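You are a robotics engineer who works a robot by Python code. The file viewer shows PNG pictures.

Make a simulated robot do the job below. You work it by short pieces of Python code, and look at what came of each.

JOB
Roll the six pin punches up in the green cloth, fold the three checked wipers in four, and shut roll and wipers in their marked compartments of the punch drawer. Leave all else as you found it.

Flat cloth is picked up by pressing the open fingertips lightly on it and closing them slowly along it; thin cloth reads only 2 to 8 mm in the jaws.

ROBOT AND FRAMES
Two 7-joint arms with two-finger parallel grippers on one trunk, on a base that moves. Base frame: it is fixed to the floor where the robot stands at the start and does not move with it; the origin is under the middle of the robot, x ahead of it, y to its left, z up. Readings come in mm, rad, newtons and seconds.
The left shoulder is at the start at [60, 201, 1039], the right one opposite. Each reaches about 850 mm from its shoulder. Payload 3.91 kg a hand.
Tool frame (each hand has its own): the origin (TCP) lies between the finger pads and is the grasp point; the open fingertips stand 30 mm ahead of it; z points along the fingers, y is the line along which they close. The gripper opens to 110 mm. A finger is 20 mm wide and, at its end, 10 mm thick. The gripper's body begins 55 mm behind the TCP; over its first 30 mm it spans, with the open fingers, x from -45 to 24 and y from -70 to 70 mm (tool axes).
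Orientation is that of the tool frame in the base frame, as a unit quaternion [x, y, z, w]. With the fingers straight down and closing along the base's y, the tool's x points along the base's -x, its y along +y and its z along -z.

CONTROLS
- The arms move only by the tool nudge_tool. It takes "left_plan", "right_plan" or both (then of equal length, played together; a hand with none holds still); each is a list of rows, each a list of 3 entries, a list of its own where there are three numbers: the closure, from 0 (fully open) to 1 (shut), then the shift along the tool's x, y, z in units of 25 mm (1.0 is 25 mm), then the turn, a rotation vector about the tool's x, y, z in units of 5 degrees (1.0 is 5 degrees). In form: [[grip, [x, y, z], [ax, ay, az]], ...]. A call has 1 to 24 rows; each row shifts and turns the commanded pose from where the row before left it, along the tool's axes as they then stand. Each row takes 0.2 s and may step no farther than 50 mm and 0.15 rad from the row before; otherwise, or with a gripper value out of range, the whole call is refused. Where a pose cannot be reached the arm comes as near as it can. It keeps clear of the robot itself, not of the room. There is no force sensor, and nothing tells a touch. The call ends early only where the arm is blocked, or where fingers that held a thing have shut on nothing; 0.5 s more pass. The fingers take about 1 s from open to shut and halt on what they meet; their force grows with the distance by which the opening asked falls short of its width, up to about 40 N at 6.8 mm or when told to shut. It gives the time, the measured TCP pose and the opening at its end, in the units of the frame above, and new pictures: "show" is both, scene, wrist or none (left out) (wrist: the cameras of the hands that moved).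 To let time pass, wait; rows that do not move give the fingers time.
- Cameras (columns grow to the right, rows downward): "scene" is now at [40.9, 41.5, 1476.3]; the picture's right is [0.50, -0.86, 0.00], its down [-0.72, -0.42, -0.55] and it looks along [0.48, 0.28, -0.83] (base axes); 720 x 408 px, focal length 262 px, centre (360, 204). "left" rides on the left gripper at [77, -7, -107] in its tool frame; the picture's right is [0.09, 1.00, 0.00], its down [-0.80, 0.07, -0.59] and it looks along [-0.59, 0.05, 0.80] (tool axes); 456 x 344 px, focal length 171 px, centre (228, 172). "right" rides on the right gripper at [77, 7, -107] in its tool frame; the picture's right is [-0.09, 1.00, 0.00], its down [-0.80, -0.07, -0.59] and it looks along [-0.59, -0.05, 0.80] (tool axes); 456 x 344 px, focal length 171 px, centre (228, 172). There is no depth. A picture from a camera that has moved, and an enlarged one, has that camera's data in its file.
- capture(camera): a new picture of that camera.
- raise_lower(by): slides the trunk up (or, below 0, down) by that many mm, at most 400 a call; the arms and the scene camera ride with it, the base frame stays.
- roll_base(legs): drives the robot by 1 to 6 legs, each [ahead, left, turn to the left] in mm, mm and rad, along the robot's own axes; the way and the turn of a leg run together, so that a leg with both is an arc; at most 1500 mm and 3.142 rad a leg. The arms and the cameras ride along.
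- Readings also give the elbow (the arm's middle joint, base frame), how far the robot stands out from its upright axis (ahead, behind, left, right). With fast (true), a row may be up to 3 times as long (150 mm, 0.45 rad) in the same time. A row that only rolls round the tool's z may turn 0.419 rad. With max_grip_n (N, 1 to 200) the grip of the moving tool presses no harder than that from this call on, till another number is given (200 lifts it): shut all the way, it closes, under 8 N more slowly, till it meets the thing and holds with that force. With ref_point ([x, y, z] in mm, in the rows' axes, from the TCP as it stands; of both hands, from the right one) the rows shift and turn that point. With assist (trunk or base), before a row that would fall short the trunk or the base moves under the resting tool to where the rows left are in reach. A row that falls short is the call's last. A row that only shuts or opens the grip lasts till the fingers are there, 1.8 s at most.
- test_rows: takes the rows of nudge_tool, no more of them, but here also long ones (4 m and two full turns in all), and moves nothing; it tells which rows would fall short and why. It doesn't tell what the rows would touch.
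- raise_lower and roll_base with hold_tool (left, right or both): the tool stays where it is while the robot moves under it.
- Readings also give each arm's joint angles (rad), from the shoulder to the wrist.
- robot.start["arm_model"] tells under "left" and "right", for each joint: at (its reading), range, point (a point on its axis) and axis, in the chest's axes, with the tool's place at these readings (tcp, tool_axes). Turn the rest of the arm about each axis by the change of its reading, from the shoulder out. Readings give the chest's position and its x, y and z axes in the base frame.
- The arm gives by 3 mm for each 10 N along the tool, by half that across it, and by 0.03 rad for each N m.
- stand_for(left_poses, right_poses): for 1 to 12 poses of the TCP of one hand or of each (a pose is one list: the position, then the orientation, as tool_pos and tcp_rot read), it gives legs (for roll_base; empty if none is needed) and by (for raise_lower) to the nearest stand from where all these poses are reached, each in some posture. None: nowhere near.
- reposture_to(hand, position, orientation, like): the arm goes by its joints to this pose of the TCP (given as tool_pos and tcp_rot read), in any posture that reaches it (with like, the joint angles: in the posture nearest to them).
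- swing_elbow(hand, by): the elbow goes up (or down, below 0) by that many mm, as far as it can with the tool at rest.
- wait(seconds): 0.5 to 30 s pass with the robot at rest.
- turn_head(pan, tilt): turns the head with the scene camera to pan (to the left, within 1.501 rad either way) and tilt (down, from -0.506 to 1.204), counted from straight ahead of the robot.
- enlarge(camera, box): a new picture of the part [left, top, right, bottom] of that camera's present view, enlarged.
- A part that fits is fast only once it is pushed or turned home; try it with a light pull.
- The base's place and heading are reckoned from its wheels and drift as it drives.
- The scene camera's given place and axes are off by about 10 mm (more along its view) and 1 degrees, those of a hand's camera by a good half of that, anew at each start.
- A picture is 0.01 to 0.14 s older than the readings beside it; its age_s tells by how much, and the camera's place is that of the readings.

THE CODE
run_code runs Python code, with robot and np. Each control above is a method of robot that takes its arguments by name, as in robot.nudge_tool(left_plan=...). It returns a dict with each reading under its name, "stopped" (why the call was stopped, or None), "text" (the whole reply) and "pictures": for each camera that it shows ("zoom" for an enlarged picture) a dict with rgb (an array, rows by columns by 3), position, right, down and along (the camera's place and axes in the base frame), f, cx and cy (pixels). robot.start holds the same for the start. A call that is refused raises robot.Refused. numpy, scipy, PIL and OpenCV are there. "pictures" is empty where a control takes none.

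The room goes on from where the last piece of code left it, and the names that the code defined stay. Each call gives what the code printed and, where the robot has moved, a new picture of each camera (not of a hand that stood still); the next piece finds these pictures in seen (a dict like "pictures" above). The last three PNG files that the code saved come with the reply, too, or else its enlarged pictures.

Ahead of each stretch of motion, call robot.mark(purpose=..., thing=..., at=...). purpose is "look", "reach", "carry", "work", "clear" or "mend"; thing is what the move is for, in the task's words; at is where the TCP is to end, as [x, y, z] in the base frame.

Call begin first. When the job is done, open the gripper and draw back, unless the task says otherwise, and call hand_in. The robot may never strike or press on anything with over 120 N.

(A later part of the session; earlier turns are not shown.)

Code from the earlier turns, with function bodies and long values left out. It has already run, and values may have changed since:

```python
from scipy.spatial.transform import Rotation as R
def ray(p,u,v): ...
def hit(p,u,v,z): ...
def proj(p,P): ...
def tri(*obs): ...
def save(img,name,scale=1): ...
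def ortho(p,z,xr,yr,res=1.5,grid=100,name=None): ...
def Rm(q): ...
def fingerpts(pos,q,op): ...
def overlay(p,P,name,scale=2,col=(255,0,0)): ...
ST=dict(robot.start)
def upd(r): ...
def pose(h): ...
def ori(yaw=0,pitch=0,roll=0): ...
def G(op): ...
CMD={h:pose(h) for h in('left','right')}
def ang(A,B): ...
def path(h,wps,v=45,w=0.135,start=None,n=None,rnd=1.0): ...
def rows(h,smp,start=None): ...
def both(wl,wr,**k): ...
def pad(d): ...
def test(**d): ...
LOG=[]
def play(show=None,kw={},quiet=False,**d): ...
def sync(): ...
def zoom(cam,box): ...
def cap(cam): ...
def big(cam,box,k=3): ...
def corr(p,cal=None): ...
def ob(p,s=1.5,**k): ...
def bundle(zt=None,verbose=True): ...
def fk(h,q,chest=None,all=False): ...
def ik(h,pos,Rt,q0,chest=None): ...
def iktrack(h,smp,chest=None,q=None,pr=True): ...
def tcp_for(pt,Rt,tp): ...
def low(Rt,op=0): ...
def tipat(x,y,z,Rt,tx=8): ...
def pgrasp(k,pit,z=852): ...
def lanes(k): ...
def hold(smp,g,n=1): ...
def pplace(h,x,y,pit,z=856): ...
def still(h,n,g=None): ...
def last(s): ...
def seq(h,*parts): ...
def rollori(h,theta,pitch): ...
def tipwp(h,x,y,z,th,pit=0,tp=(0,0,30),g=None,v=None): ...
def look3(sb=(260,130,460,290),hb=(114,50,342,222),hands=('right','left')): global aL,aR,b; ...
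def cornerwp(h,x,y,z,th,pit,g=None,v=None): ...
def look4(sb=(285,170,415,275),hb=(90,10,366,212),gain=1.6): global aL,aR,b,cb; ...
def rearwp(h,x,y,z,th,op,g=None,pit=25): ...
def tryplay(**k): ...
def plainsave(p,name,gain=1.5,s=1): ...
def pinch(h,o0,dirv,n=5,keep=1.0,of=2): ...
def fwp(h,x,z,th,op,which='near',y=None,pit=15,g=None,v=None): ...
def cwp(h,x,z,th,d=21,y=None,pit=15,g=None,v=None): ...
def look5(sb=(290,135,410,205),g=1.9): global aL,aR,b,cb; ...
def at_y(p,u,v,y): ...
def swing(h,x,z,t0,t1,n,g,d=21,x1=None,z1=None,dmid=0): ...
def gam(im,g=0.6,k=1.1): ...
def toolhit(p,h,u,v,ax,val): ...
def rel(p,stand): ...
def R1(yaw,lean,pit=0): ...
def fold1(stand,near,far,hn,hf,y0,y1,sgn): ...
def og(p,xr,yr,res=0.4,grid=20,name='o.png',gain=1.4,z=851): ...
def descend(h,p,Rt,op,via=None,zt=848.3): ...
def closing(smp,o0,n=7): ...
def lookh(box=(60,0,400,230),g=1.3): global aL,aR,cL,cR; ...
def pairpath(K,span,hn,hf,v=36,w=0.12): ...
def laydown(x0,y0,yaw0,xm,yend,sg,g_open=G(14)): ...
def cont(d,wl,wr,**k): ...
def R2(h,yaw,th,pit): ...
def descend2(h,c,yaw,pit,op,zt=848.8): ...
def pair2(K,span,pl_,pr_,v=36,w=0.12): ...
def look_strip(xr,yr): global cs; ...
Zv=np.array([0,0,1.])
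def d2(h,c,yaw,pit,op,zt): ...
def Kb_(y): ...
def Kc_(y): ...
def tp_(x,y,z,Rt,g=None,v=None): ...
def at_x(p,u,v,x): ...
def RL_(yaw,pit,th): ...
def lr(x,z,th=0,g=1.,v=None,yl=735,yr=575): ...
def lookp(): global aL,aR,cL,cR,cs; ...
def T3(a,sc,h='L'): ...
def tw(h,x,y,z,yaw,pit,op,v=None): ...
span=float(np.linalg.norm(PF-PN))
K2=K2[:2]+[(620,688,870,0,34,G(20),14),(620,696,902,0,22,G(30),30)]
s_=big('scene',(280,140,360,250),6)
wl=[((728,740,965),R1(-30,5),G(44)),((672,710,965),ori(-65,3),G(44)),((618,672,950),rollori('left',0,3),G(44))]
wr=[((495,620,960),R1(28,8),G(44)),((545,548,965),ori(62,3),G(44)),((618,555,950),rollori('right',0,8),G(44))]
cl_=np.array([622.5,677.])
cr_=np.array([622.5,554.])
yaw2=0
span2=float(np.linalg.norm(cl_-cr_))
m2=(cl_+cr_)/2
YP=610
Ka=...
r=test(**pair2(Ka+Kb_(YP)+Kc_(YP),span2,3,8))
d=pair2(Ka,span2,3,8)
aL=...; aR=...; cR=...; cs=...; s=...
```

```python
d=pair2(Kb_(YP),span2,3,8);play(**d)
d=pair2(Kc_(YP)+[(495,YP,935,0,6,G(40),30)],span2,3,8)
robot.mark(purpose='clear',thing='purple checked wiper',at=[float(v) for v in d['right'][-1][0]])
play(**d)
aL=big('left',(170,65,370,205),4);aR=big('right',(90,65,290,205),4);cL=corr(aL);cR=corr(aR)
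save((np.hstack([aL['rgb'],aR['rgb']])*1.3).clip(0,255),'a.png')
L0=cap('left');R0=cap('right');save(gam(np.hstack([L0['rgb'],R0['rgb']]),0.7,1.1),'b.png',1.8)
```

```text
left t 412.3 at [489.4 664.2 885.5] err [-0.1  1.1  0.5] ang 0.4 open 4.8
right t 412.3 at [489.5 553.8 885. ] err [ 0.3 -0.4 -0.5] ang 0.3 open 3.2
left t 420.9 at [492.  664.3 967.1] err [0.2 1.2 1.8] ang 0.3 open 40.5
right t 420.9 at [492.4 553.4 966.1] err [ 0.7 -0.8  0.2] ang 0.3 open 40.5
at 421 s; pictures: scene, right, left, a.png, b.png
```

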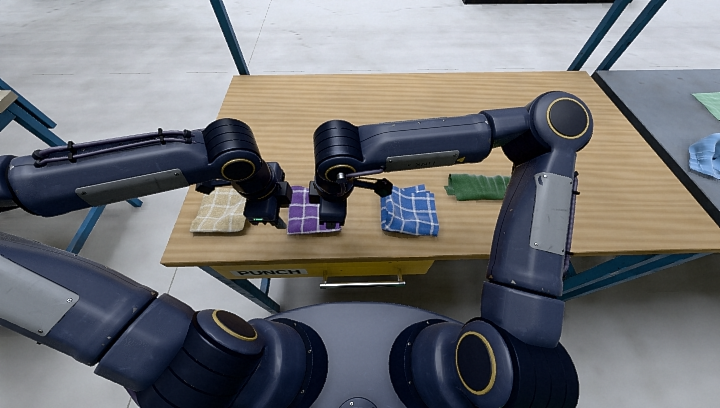

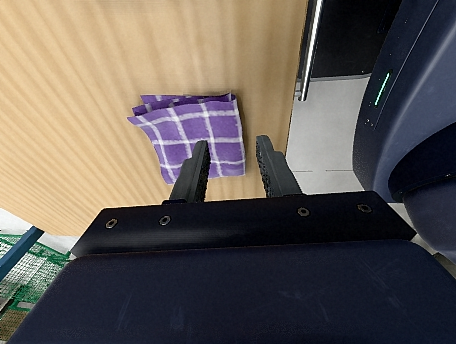

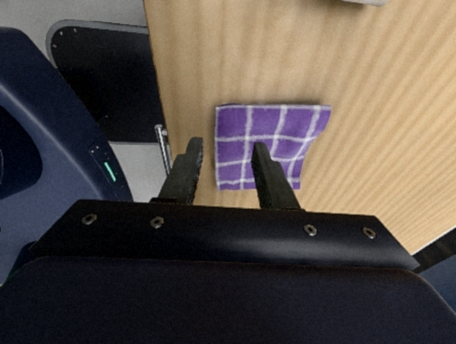

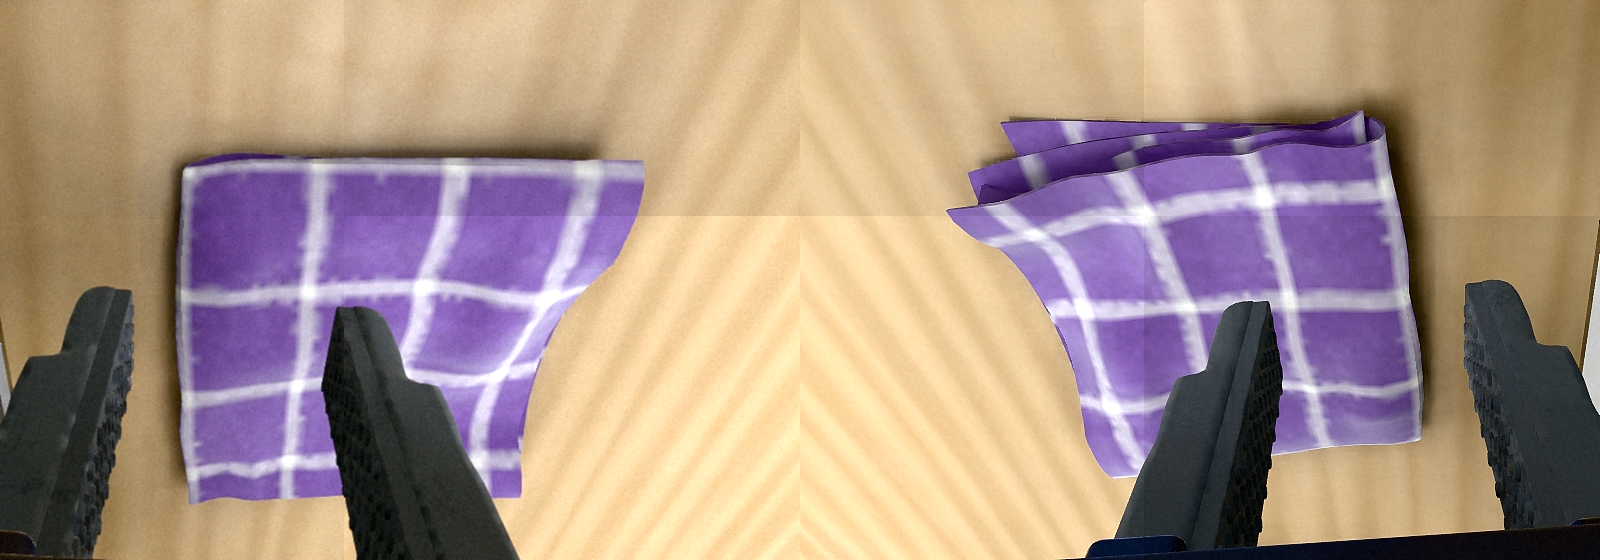

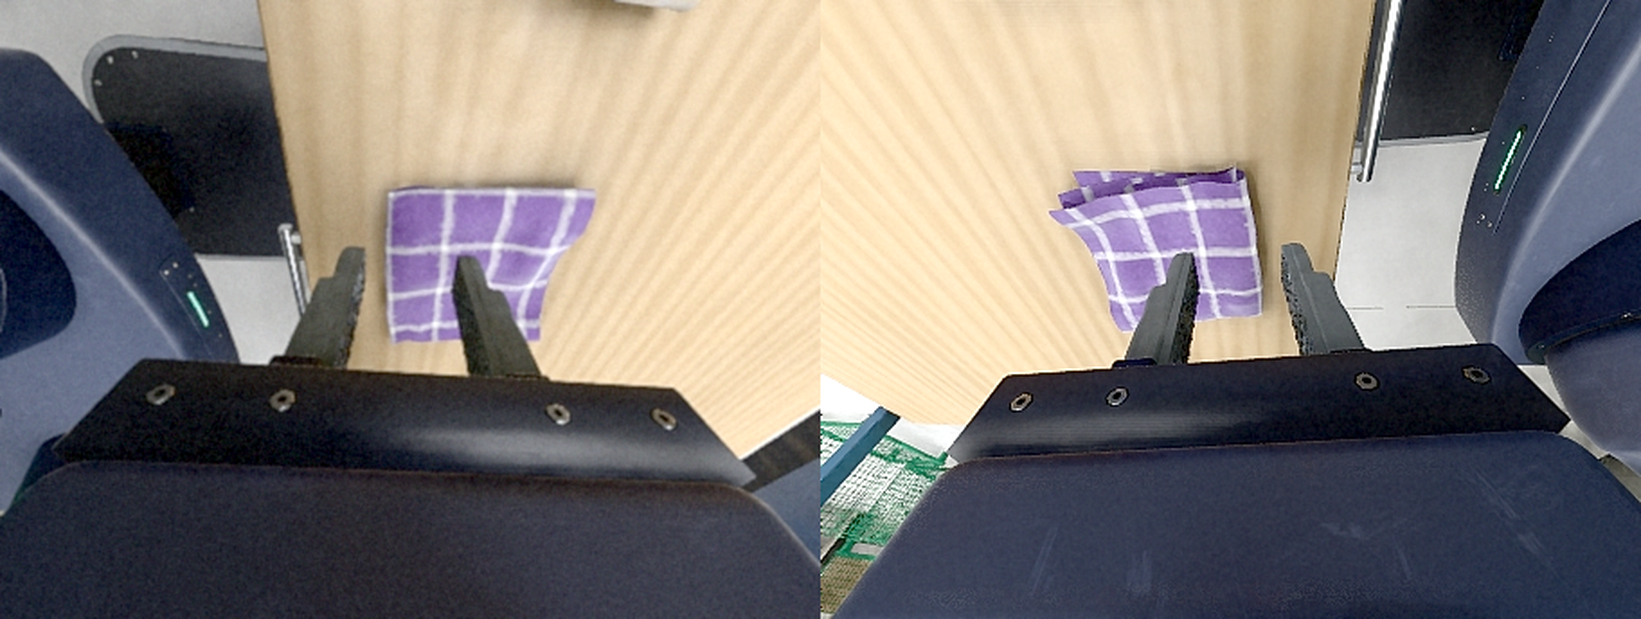

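```python
RG=R2('right',0,0,0)
s=path('right',[((560,330,985),R2('right',0,2,3),G(70)),((636,113,950),RG,G(98))])
r=test(right=s)
if 'every row' in r['text']:
    robot.mark(purpose='reach',thing='green cloth roll',at=[636.,113.,882.])
    play(right=s)
    aR=big('right',(100,0,360,215),4);cR=corr(aR);plainsave(aR,'a.png',1.5)
    s_=big('scene',(430,150,570,220),6);cs=corr(s_);plainsave(s_,'s.png',1.5,1.6)
    og(cR,(570,700),(-30,280),0.25,name='o.png',gain=1.6,z=862)
```

```text
12 rows; right hand would fall short: row 2, 3, 4, 5, 6, 7, 8, 9, 10, 11, 12 (row 2: joint 6, 7 at its end (1 is at the shoulder); short by 16.0 mm and 0.0 rad; another posture of the arm reaches the last pose; with assist the robot looks for a place from which the rows are in reach)
at 421 s; pictures: scene
```

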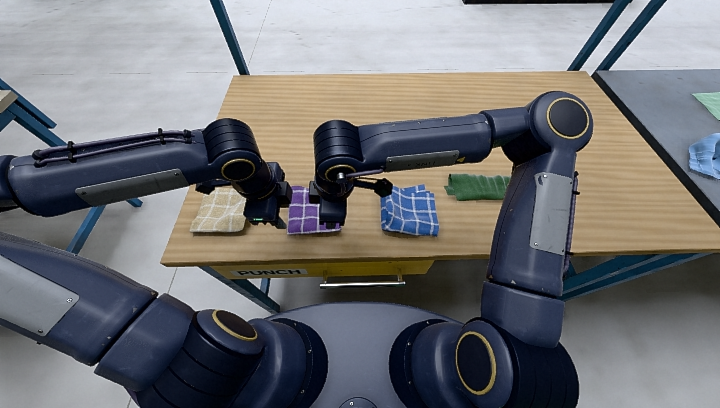

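```python
print(ST['right_joint angles'],ST['right_elbow'],ST['left_joint angles'],ST['left_elbow'])
for l in LOG[-3:]:
    print([x for x in l.split('\n') if 'joint angles' in x or 'elbow' in x])
for q0 in ([0.3,0.8,0.2,1.5,-0.3,1.0,-1.2],[0.0,0.7,0.4,1.5,-0.4,1.0,-1.2],[-0.1,0.7,0.6,1.5,-0.6,1.0,-1.0],[0.6,0.8,0.6,1.5,-0.6,1.0,-1.0]):
    q,e=ik('right',np.array([636,113,950.]),RG,np.array(q0));print(np.round(q,2).tolist(),e,fk('right',q,None,True)[2][3])
```

```text
[0.091, 1.117, 1.344, 1.927, 1.864, -1.445, -3.007] [510.0, 215.0, 1170.0] [0.96, 0.71, 1.581, 2.211, -1.054, 1.326, -0.438] [336.0, 953.0, 1219.0]
['left_joint angles: [0.754, 0.834, 1.321, 1.932, -1.892, 1.002, -0.314]', 'left_elbow: [392.0, 934.0, 1195.0]', 'right_joint angles: [-1.164, 0.897, -0.808, 1.663, -0.126, 0.173, -0.901]', 'right_elbow: [313.0, 448.0, 1321.0]']
['left_joint angles: [0.922, 0.873, 1.265, 2.635, -2.093, 1.187, 0.22]', 'left_elbow: [366.0, 964.0, 1173.0]', 'right_joint angles: [-1.557, 0.955, -0.716, 2.241, 0.742, -0.07, -1.335]', 'right_elbow: [213.0, 485.0, 1317.0]']
['left_joint angles: [0.96, 0.71, 1.581, 2.211, -1.054, 1.326, -0.438]', 'left_elbow: [336.0, 953.0, 1219.0]', 'right_joint angles: [0.091, 1.117, 1.344, 1.927, 1.864, -1.445, -3.007]', 'right_elbow: [510.0, 215.0, 1170.0]']
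[0.42, 0.51, 0.18, 1.49, -0.48, 1.11, -1.63] 0.009236656111367866 [ 357.6  128.4 1295. ]
[0.43, 0.51, 0.2, 1.49, -0.49, 1.11, -1.62] 0.011952719133633796 [ 357.   126.2 1294. ]
[0.54, 0.52, 0.37, 1.49, -0.58, 1.14, -1.56] 0.017674010552695834 [ 352.3  109.2 1284.8]
[0.71, 0.57, 0.62, 1.49, -0.72, 1.21, -1.47] 0.010532314368744418 [ 346.2   82.8 1266.5]
at 421 s; pictures: none, as the robot has not moved
```

```python
quat=R.from_matrix(RG).as_quat()
robot.mark(purpose='reach',thing='green cloth roll',at=[636.,113.,882.])
try:
    r=upd(robot.reposture_to(hand='right',position=[636.,113.,975.],orientation=[float(v) for v in quat],like=[0.65,0.52,0.52,1.49,-0.67,1.2,-1.5]))
    print(r['text']);CMD['right']=pose('right')
    aR=big('right',(100,0,360,215),4);cR=corr(aR)
    s_=big('scene',(430,150,570,220),6);cs=corr(s_);plainsave(s_,'s.png',1.5,1.6)
    og(cR,(570,700),(-30,280),0.25,name='o.png',gain=1.6,z=862)
except robot.Refused as e: print('refused',e)
```

```text
time: 425.4
left_tool_pos: [492.2, 663.3, 966.2]
left_tcp_rot: [0.707, 0.704, 0.016, 0.055]
left_opening: 40.5
left_joint angles: [0.958, 0.71, 1.578, 2.211, -1.058, 1.323, -0.436]
left_elbow: [337.0, 953.0, 1218.0]
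right_tool_pos: [635.9, 113.5, 974.9]
right_tcp_rot: [0.708, -0.707, -0.002, -0.002]
right_opening: 40.5
right_joint angles: [0.621, 0.503, 0.508, 1.466, -0.616, 1.227, -1.538]
right_elbow: [340.0, 102.0, 1285.0]
trunk travel left (down, up): [-484.0, 106.0]
robot x, y, heading: [147.4, 497.3, 0.0]
stands out: [540.0, 290.0, 530.0, 480.0]
chest position: [150.3, 494.4, 1039.6]
chest axes: [[1.0, -0.0024, -0.0017], [0.0024, 1.0, 0.0001], [0.0017, -0.0001, 1.0]]
head pan, tilt: [0.002, 1.0]
at 425 s; pictures: scene, right, s.png, o.png
```

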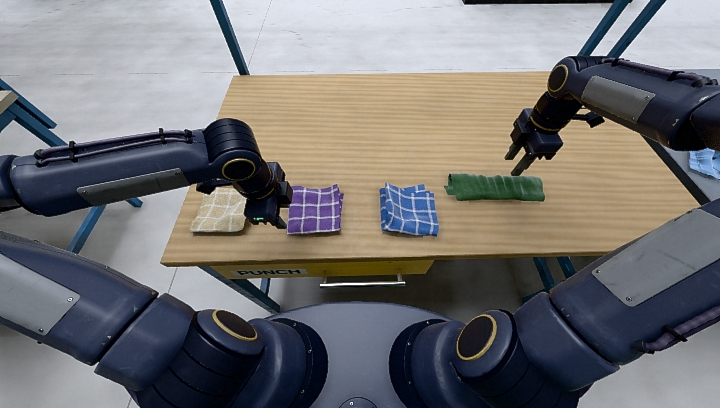

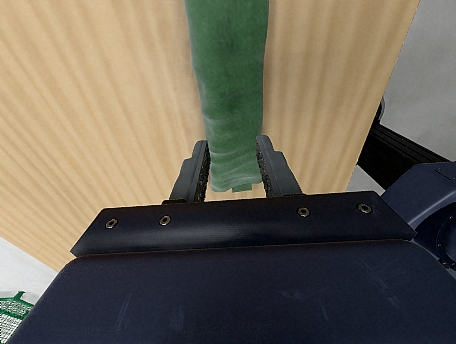

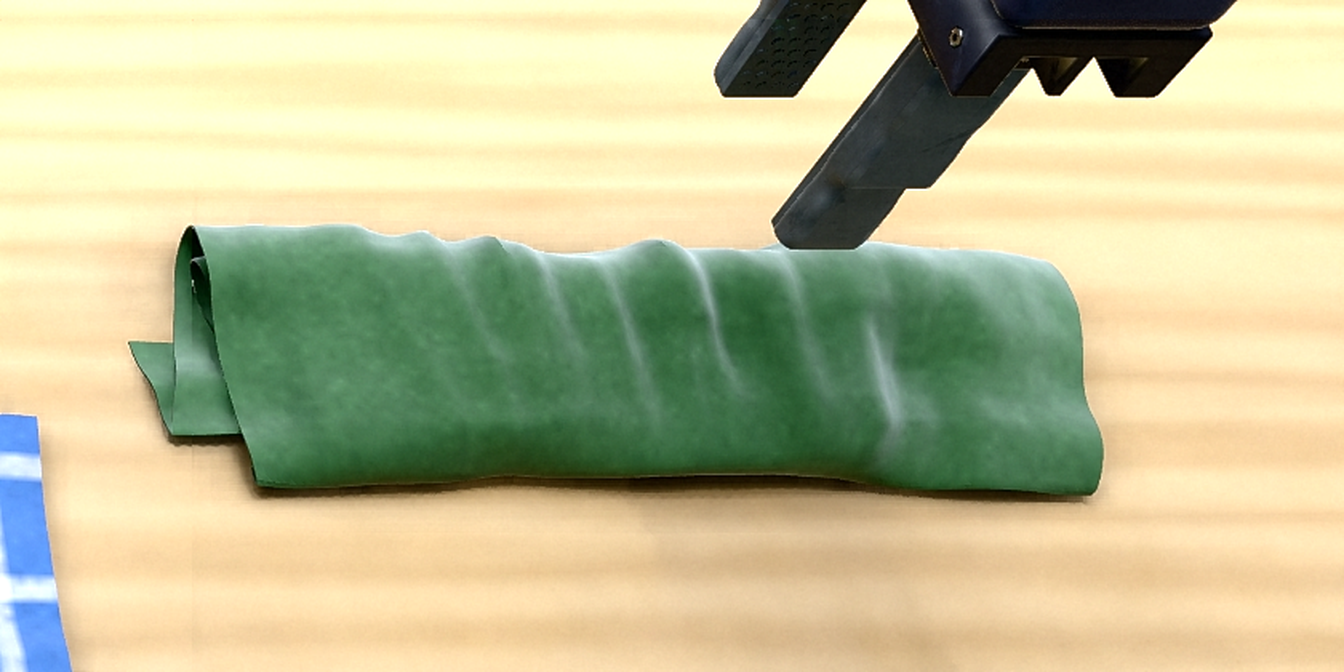

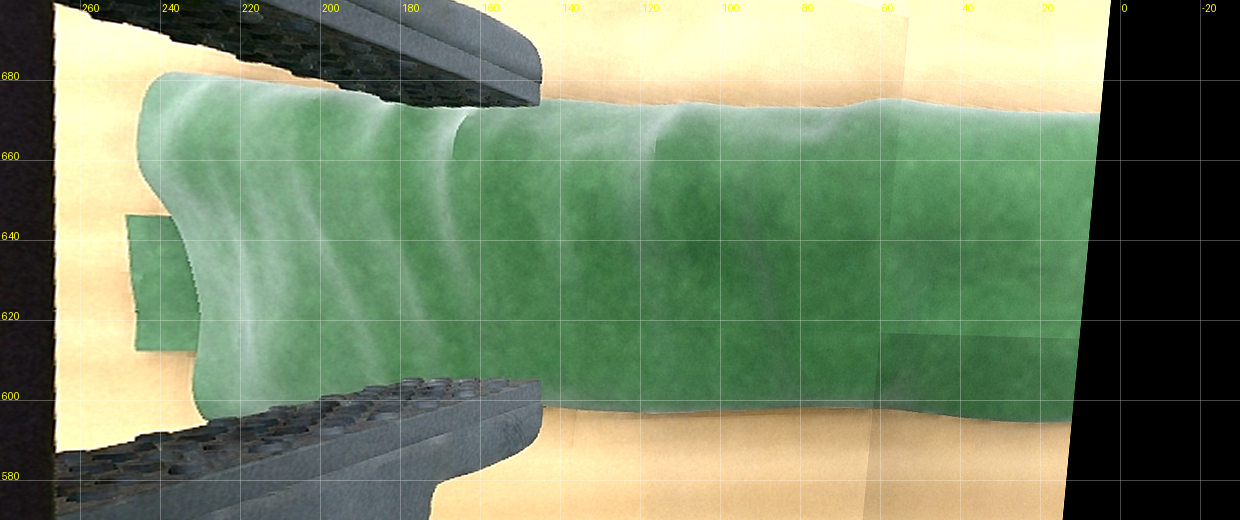

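```python
s=path('right',[tp_(636,112,905,RG,G(98),30),tp_(636,112,880,RG,G(98),25),tp_(636,112,858,RG,G(98),16),tp_(636,112,851.5,RG,G(98),6)])
p=s[-1][0]
s+=[(p,RG,G(o)) for o in (86,76,66,56,46,36,26)]+[(p,RG,1.0)]*2
play(right=s)
aR=big('right',(100,0,360,215),4);cR=corr(aR);plainsave(aR,'a.png',1.5)
s_=big('scene',(430,140,570,220),6);cs=corr(s_);plainsave(s_,'s.png',1.5,1.6)
```

```text
right t 430.7 at [636.4 111.5 881.2] err [ 0.4 -0.5 -0.3] ang 0.4 open 51.5
at 431 s; pictures: scene, right, a.png, s.png
```

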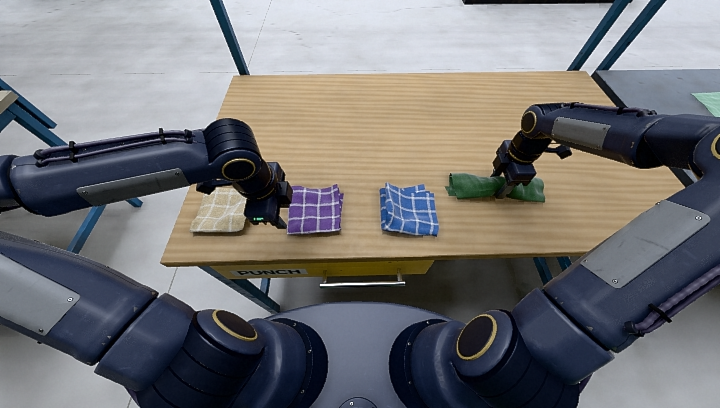

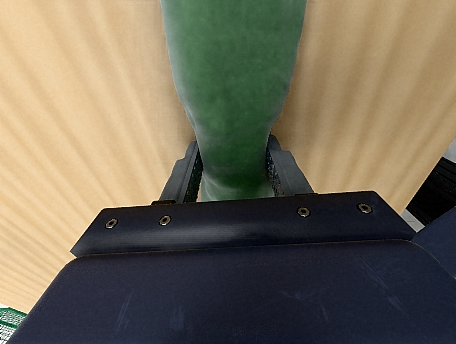

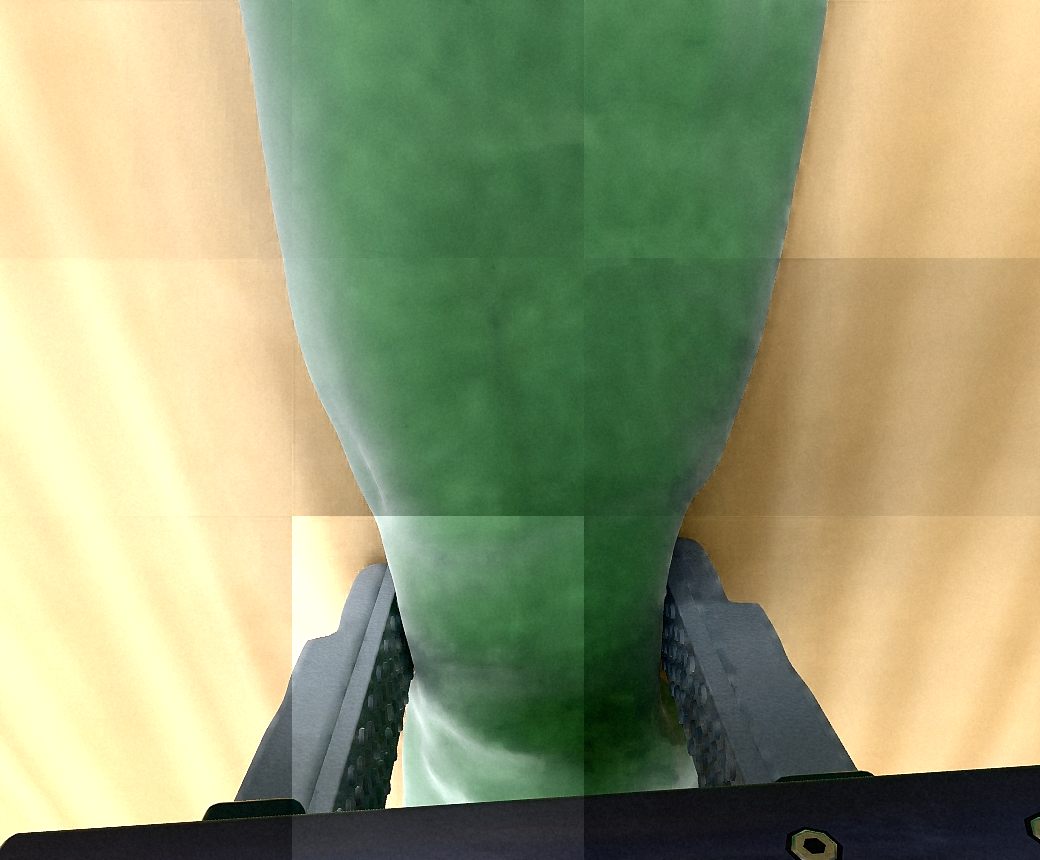

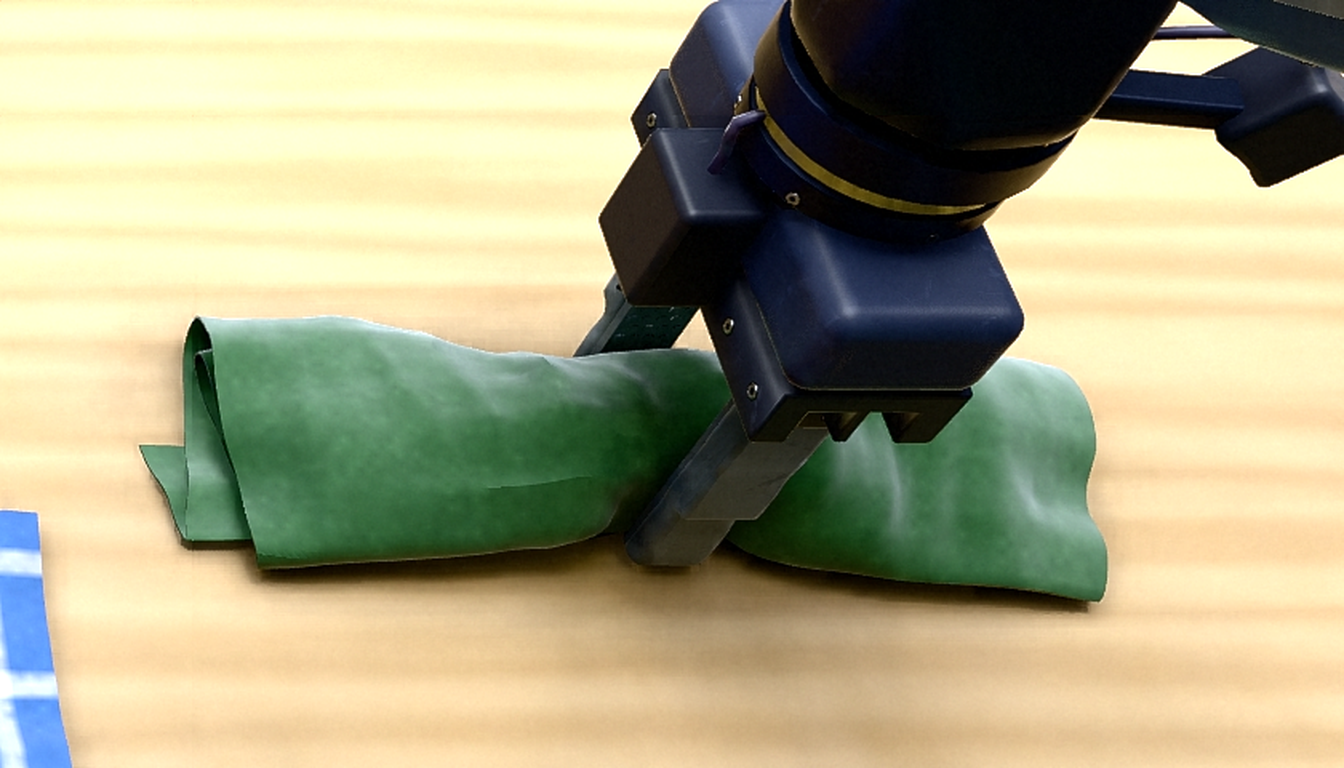

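```python
p=CMD['right'][0]
s=[(p,RG,G(58)),(p+Zv*2,RG,G(58)),(p+Zv*4.3,RG,G(58)),(p+Zv*4.3,RG,1.0),(p+Zv*4.3,RG,1.0),(p+Zv*2.5,RG,1.0),(p+Zv*0.7,RG,1.0),(p-Zv*0.8,RG,1.0),(p-Zv*0.8,RG,1.0)]
robot.mark(purpose='reach',thing='green cloth roll',at=[636.,112.,881.])
play(right=s)
aR=big('right',(100,0,360,215),4);cR=corr(aR);plainsave(aR,'a.png',1.5)
s_=big('scene',(430,140,570,220),6);cs=corr(s_);plainsave(s_,'s.png',1.5,1.6)
```

```text
right t 433.1 at [636.1 110.9 884. ] err [ 0.1 -1.1  3.3] ang 0.5 open 51.5
at 433 s; pictures: scene, a.png, s.png
```

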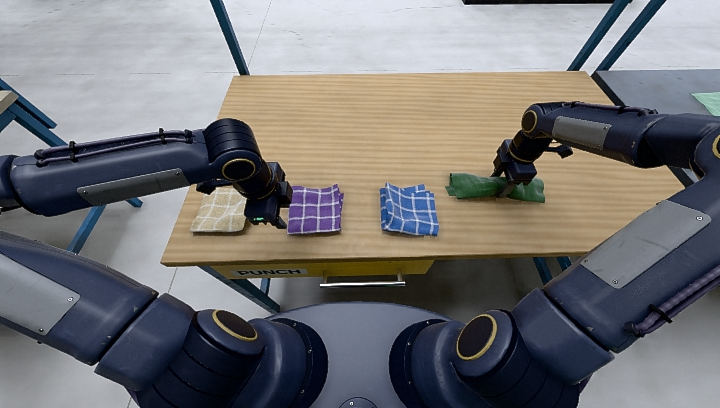

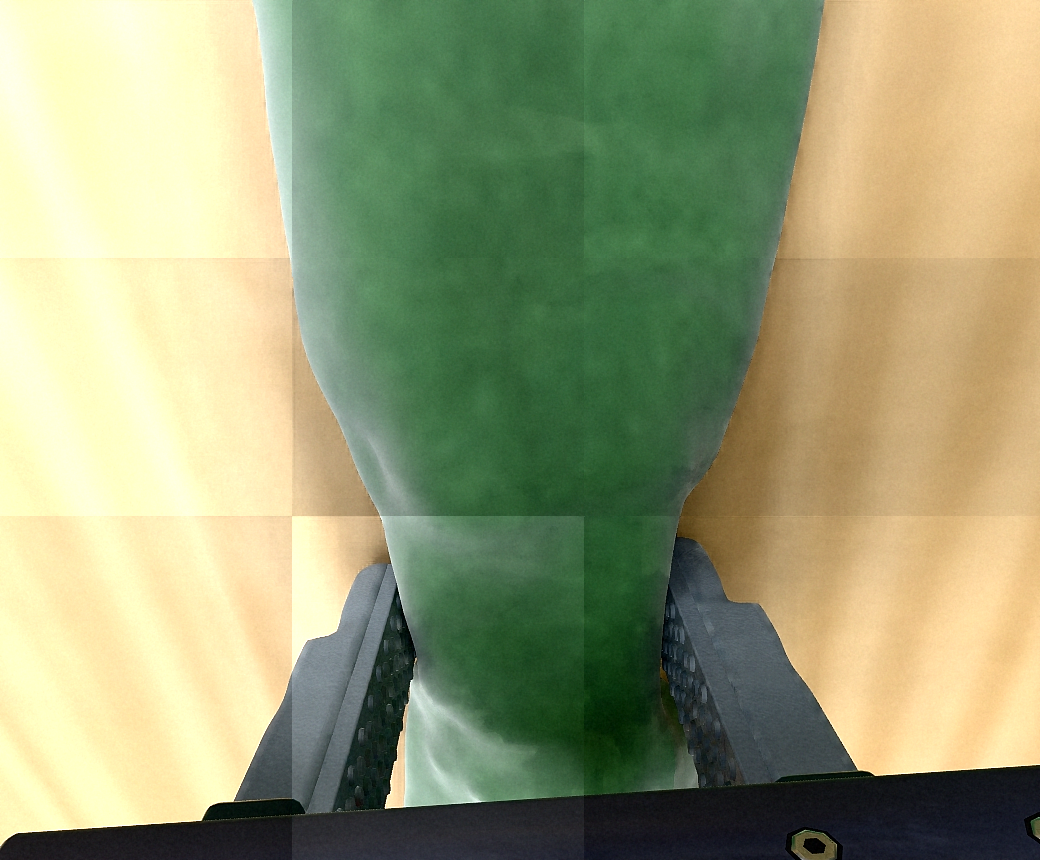

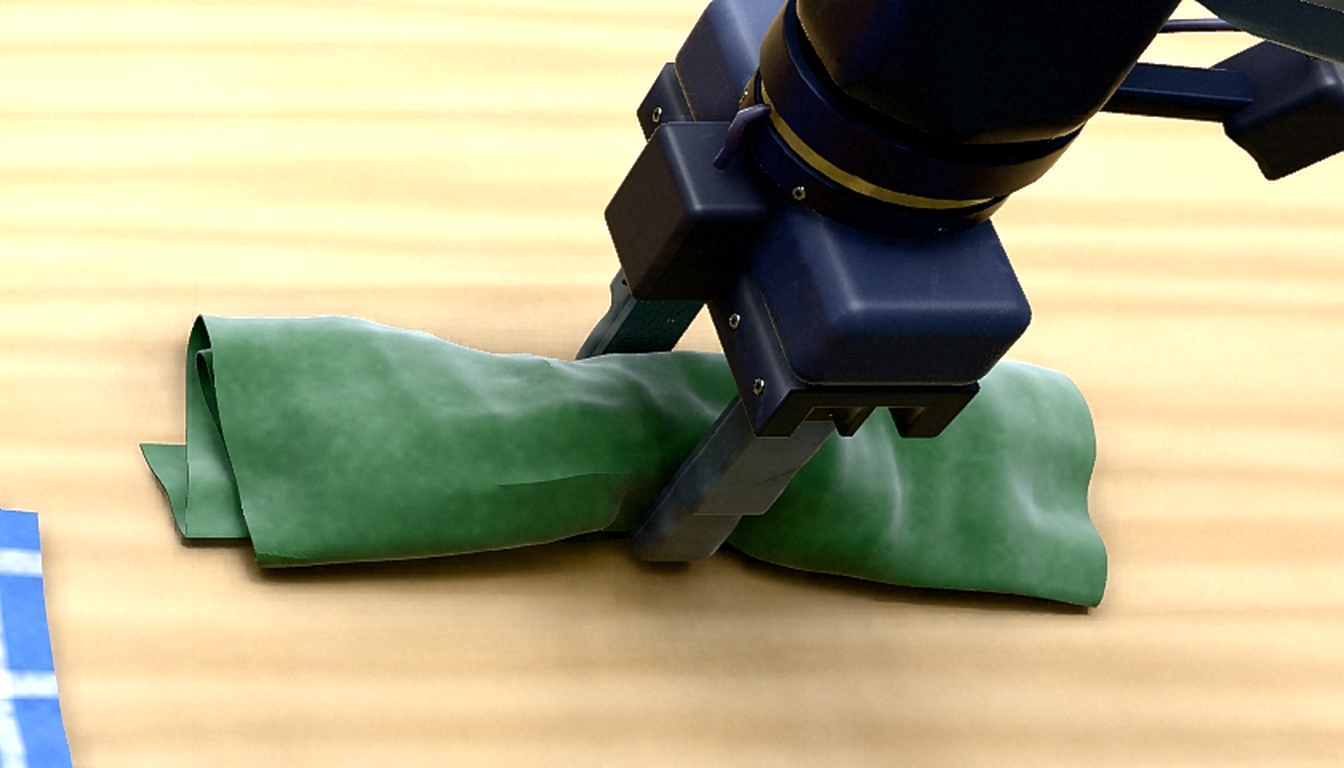

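```python
s=cap('scene'); plainsave(s,'s.png',1.3,1.6)
a=big('right',(60,0,400,260),3); plainsave(a,'a.png',1.4,1)
l=cap('left'); plainsave(l,'l.png',1.3,2)
print({k:v for k,v in ST.items() if k not in('text','pictures','arm_model')})
```

```text
{'stopped': None, 'time': 433.1, 'left_tool_pos': [491.9, 663.6, 966.1], 'left_tcp_rot': [0.707, 0.704, 0.016, 0.055], 'left_opening': 40.5, 'left_joint angles': [0.956, 0.712, 1.576, 2.211, -1.058, 1.323, -0.436], 'left_elbow': [337.0, 953.0, 1218.0], 'right_tool_pos': [636.1, 110.9, 884.0], 'right_tcp_rot': [-0.706, 0.708, -0.003, -0.003], 'right_opening': 51.5, 'right_joint angles': [0.628, 0.639, 0.424, 1.546, -0.714, 1.014, -1.47], 'right_elbow': [371.0, 88.0, 1254.0], 'trunk travel left (down, up)': [-484.0, 106.0], 'robot x, y, heading': [147.4, 497.3, 0.0], 'stands out': [540.0, 290.0, 530.0, 480.0], 'chest position': [149.9, 494.7, 1039.7], 'chest axes': [[1.0, -0.0024, -0.0013], [0.0024, 1.0, -0.0002], [0.0013, 0.0002, 1.0]], 'head pan, tilt': [0.002, 1.0], "left joints allow a turn about the tool's z of": [2.793, -3.84], "right joints allow a turn about the tool's z of": [5.585, -1.745], 'stopped in row 5 (right hand)': 'the held thing left the tool; the commanded pose is now the measured one'}
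at 433 s; pictures: s.png, a.png, l.png
```

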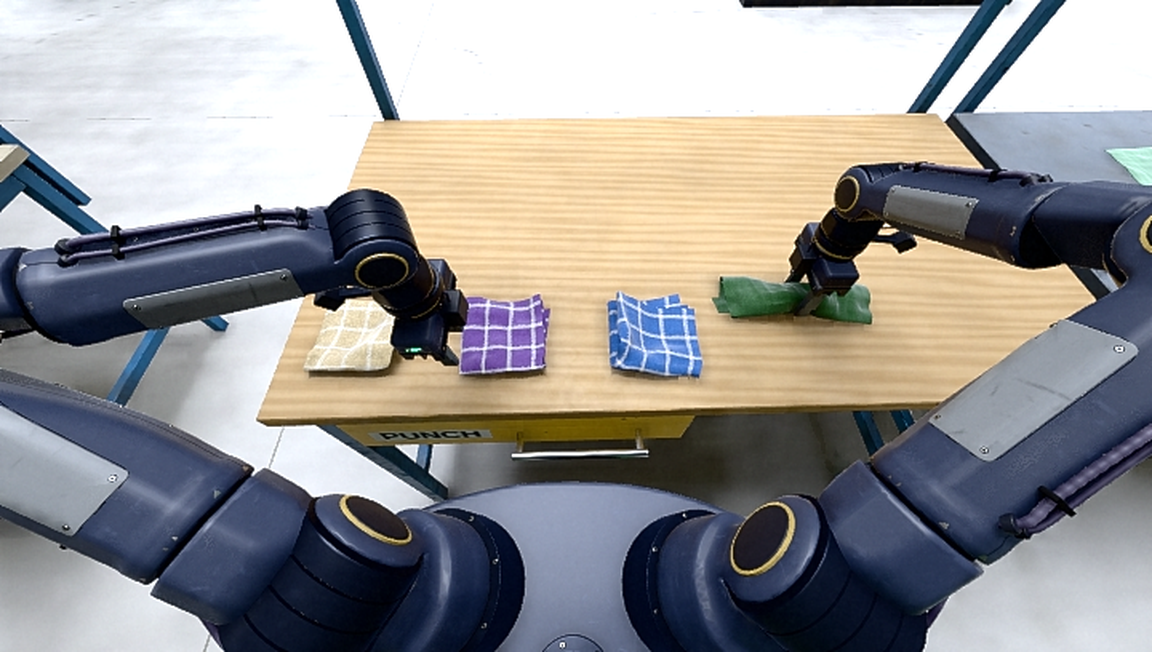

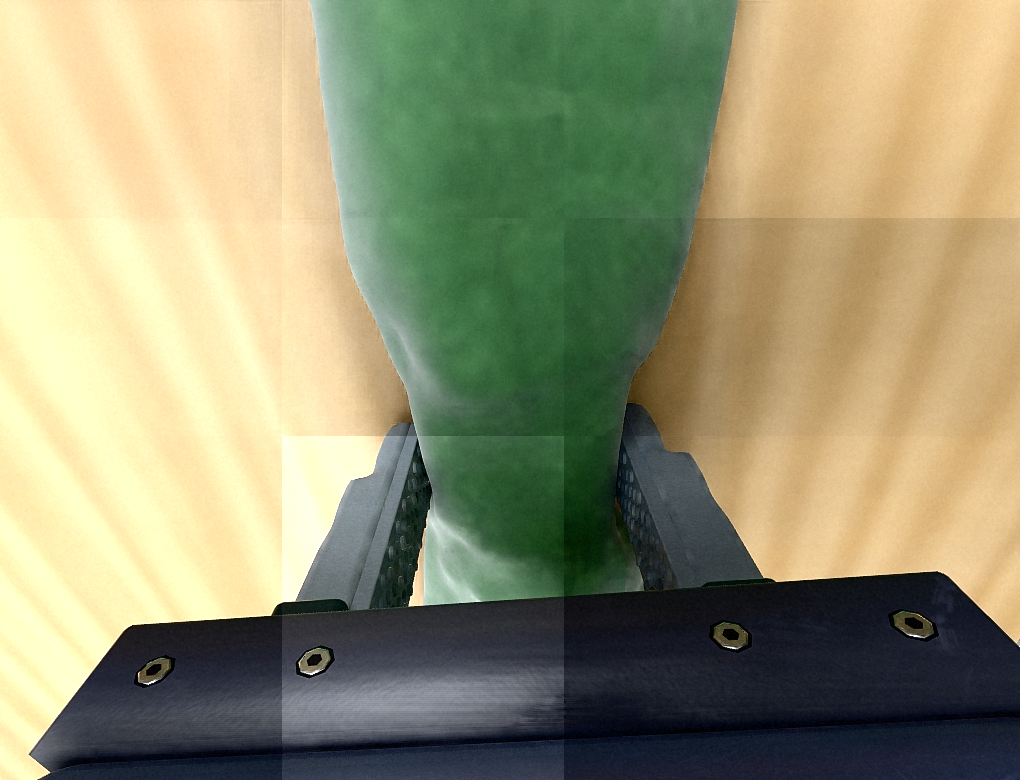

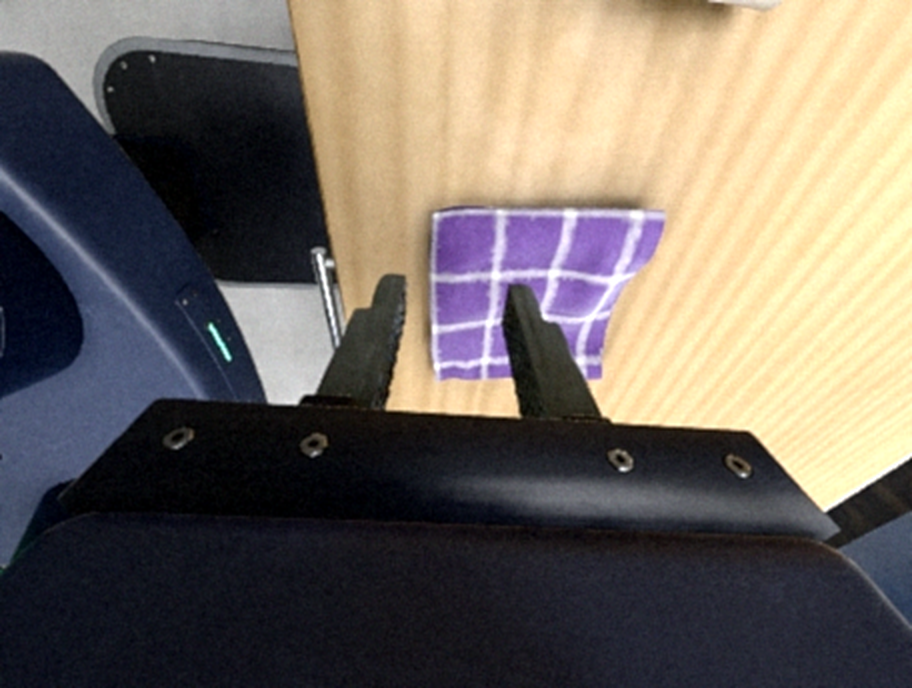

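```python
RG=R2('right',0,0,0)
robot.mark(purpose='carry',thing='roll of pin punches',at=[636,112,899])
d=path('right',[((636,112,899),RG,1.0)],v=4)
r=play(right=d)
a=big('right',(60,0,400,260),2); plainsave(a,'a.png',1.4,1.3)
z=zoom('scene',(430,140,570,220)); plainsave(z,'z.png',1.5,1.5)
```

```text
right t 434.7 at [636.2 111.  899.3] err [ 0.2 -1.   0.3] ang 0.4 open 51.5
at 435 s; pictures: scene, right, a.png, z.png
```

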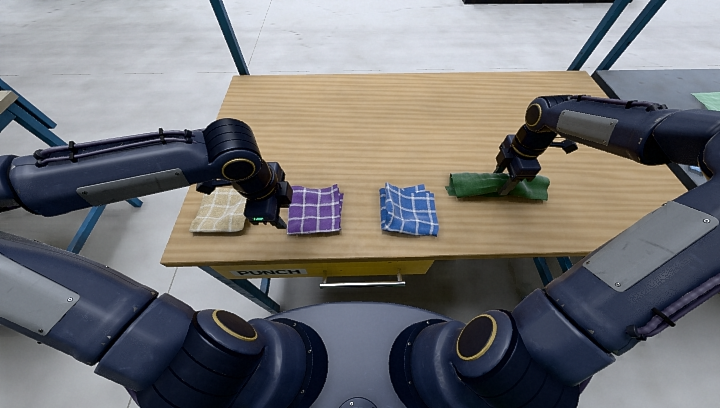

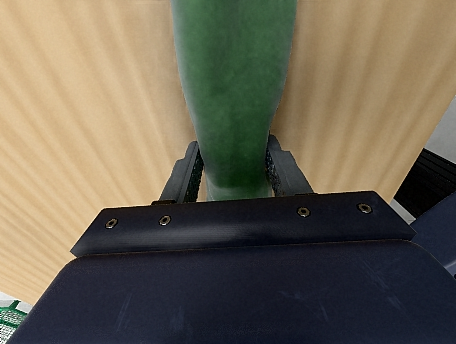

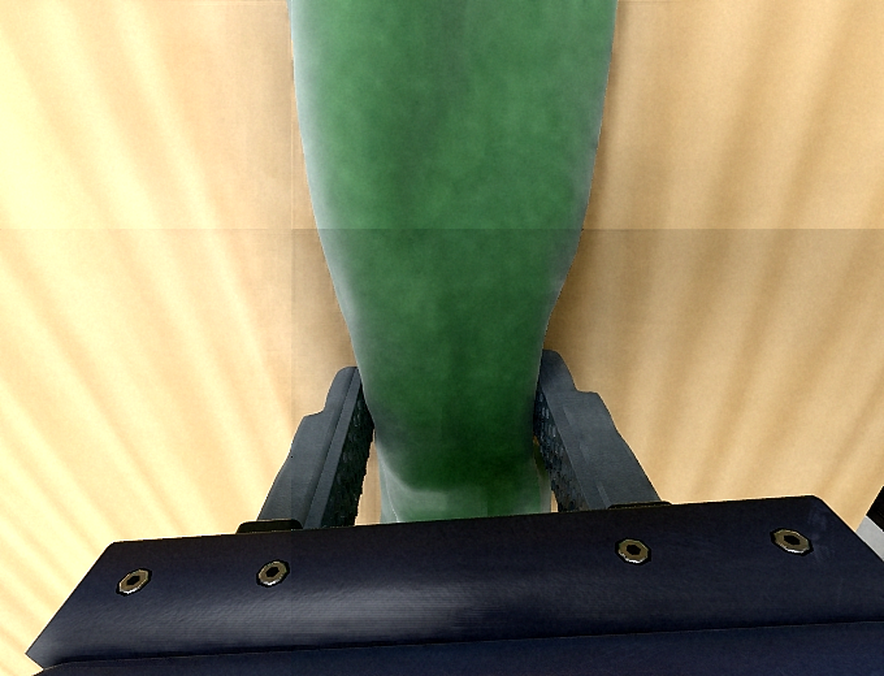

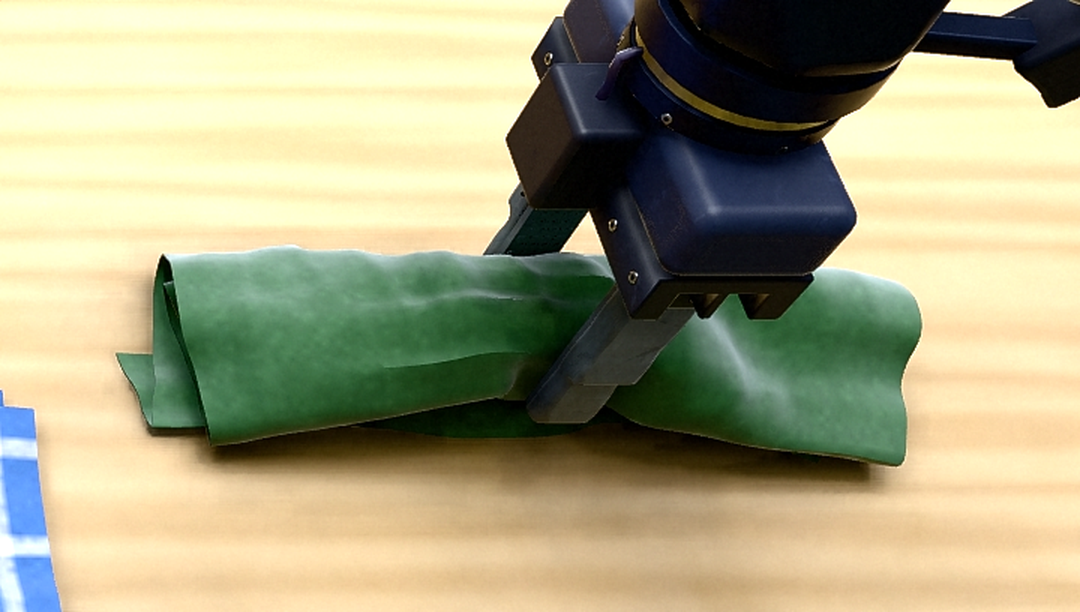

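```python
ch=np.array(ST['chest position'])
for dx,dz in[(-347,0),(-347,60),(-317,0)]:
  for tgt,th in[((490,150,965),0),((490,150,965),12),((480,160,965),8)]:
    Rt=R2('right',0,th,0)
    q=iktrack('right',path('right',[(tgt,Rt,1.0)]),pr=False)
    for s in np.linspace(0,1,8): q,e=ik('right',np.array(tgt,float),Rt,q,ch+s*np.array([dx,0,dz]))
    print(dx,dz,tgt,th,np.round(q,2),round(e,1))
# left hand pull
c2=ch+[-347,0,0]
for th in(35,45,60):
  for yh in(485,530):
    Rt=R2('left',1.75,th,0)
    st=(CMD['left'][0]+[-347,0,0],CMD['left'][1],0.6)
    d=path('left',[((340,yh,810),Rt,0.6),((393,yh,755),Rt,0.6)],start=st)
    q=iktrack('left',d,chest=c2)
    d2=path('left',[((93,yh-9,755),Rt,1)],start=d[-1])
    q=iktrack('left',d2,chest=c2,q=q)
```

```text
-347 0 (490, 150, 965) 0 [ 0.1  1.3  0.4  0.  -0.7  1.7 -1.8] 6.2
-347 0 (490, 150, 965) 12 [ 0.3  1.   0.4  0.7 -0.7  1.3 -1.6] 0.0
-347 0 (480, 160, 965) 8 [ 0.2  1.   0.4  0.6 -0.7  1.4 -1.6] 0.0
-347 60 (490, 150, 965) 0 [ 0.2  1.3  0.4  0.2 -0.7  1.6 -1.7] 0.2
-347 60 (490, 150, 965) 12 [ 0.3  1.1  0.4  0.7 -0.7  1.2 -1.6] 0.0
-347 60 (480, 160, 965) 8 [ 0.3  1.1  0.4  0.7 -0.7  1.3 -1.6] 0.0
-317 0 (490, 150, 965) 0 [ 0.2  1.1  0.4  0.5 -0.7  1.6 -1.6] 0.0
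-317 0 (490, 150, 965) 12 [ 0.3  0.9  0.4  0.9 -0.7  1.2 -1.5] 0.0
-317 0 (480, 160, 965) 8 [ 0.3  0.9  0.4  0.9 -0.7  1.3 -1.5] 0.0
left q [0.16, 1.48, 0.8, 1.49, -2.18, 1.08, 0.05] err 0.0 margin 0.45 elbow [ 194.9  754.1 1051.3]
left q [-0.02, 1.68, 0.77, 2.27, -2.34, 1.77, 0.88] err 0.0 margin 0.24 elbow [ 198.3  673.6 1007.9]
left q [0.28, 1.44, 0.82, 1.57, -2.22, 1.06, 0.02] err 0.0 margin 0.45 elbow [ 184.4  796.5 1049.7]
left q [0.15, 1.68, 0.73, 2.39, -2.45, 1.81, 0.83] err 0.0 margin 0.19 elbow [194.7 729.3 989.1]
left q [0.17, 1.5, 0.75, 1.56, -2.44, 1.13, 0.25] err 0.0 margin 0.43 elbow [ 195.2  753.1 1042.3]
left q [-0.04, 1.81, 0.72, 2.27, -2.52, 1.99, 0.9] err 0.0 margin 0.02 elbow [190.6 655.2 969.2]
left q [0.3, 1.47, 0.78, 1.64, -2.49, 1.12, 0.21] err 0.0 margin 0.37 elbow [ 184.1  798.  1037.9]
left q [0.09, 1.77, 0.63, 2.38, -2.62, 2.0, 0.91] err 0.0 margin 0.01 elbow [192.5 698.5 967.3]
left q [0.16, 1.57, 0.67, 1.61, -2.79, 1.27, 0.48] err 0.0 margin 0.07 elbow [ 196.3  743.7 1022.5]
left q [-0.44, 1.74, 0.46, 2.21, -2.37, 2.0, 1.35] err 0.0 margin 0.01 elbow [ 163.7  541.1 1033. ]
left q [0.28, 1.52, 0.66, 1.69, -2.85, 1.24, 0.47] err 0.0 margin 0.01 elbow [ 187.   787.  1023.9]
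left q [-0.42, 1.72, 0.33, 2.32, -2.4, 2.0, 1.48] err 0.0 margin 0.01 elbow [ 167.8  549.3 1038. ]
at 435 s; pictures: none, as the robot has not moved
```

```python
Rt=R2('right',0,12,0)
robot.mark(purpose='carry',thing='roll of pin punches',at=[488,152,968])
d=path('right',[((636,112,925),RG,1.0,9),((615,118,962),RG,1.0,14),((488,152,968),Rt,1.0,20)],rnd=2)
r=test(right=d)
if 'every row' in r['text']:
    r=play(right=d)
a=big('right',(60,0,400,260),2); plainsave(a,'a.png',1.4,1.3)
z=zoom('scene',(430,140,640,260)); plainsave(z,'z.png',1.5,1.5)
l=big('left',(120,200,456,344),2); plainsave(l,'l.png',1.4,1.3)
```

```text
15 rows; every row is in reach
right t 438.3 at [488.2 151.4 968.3] err [ 0.2 -0.6  0.3] ang 0.6 open 51.2
at 439 s; pictures: scene, right, a.png, z.png, l.png
```

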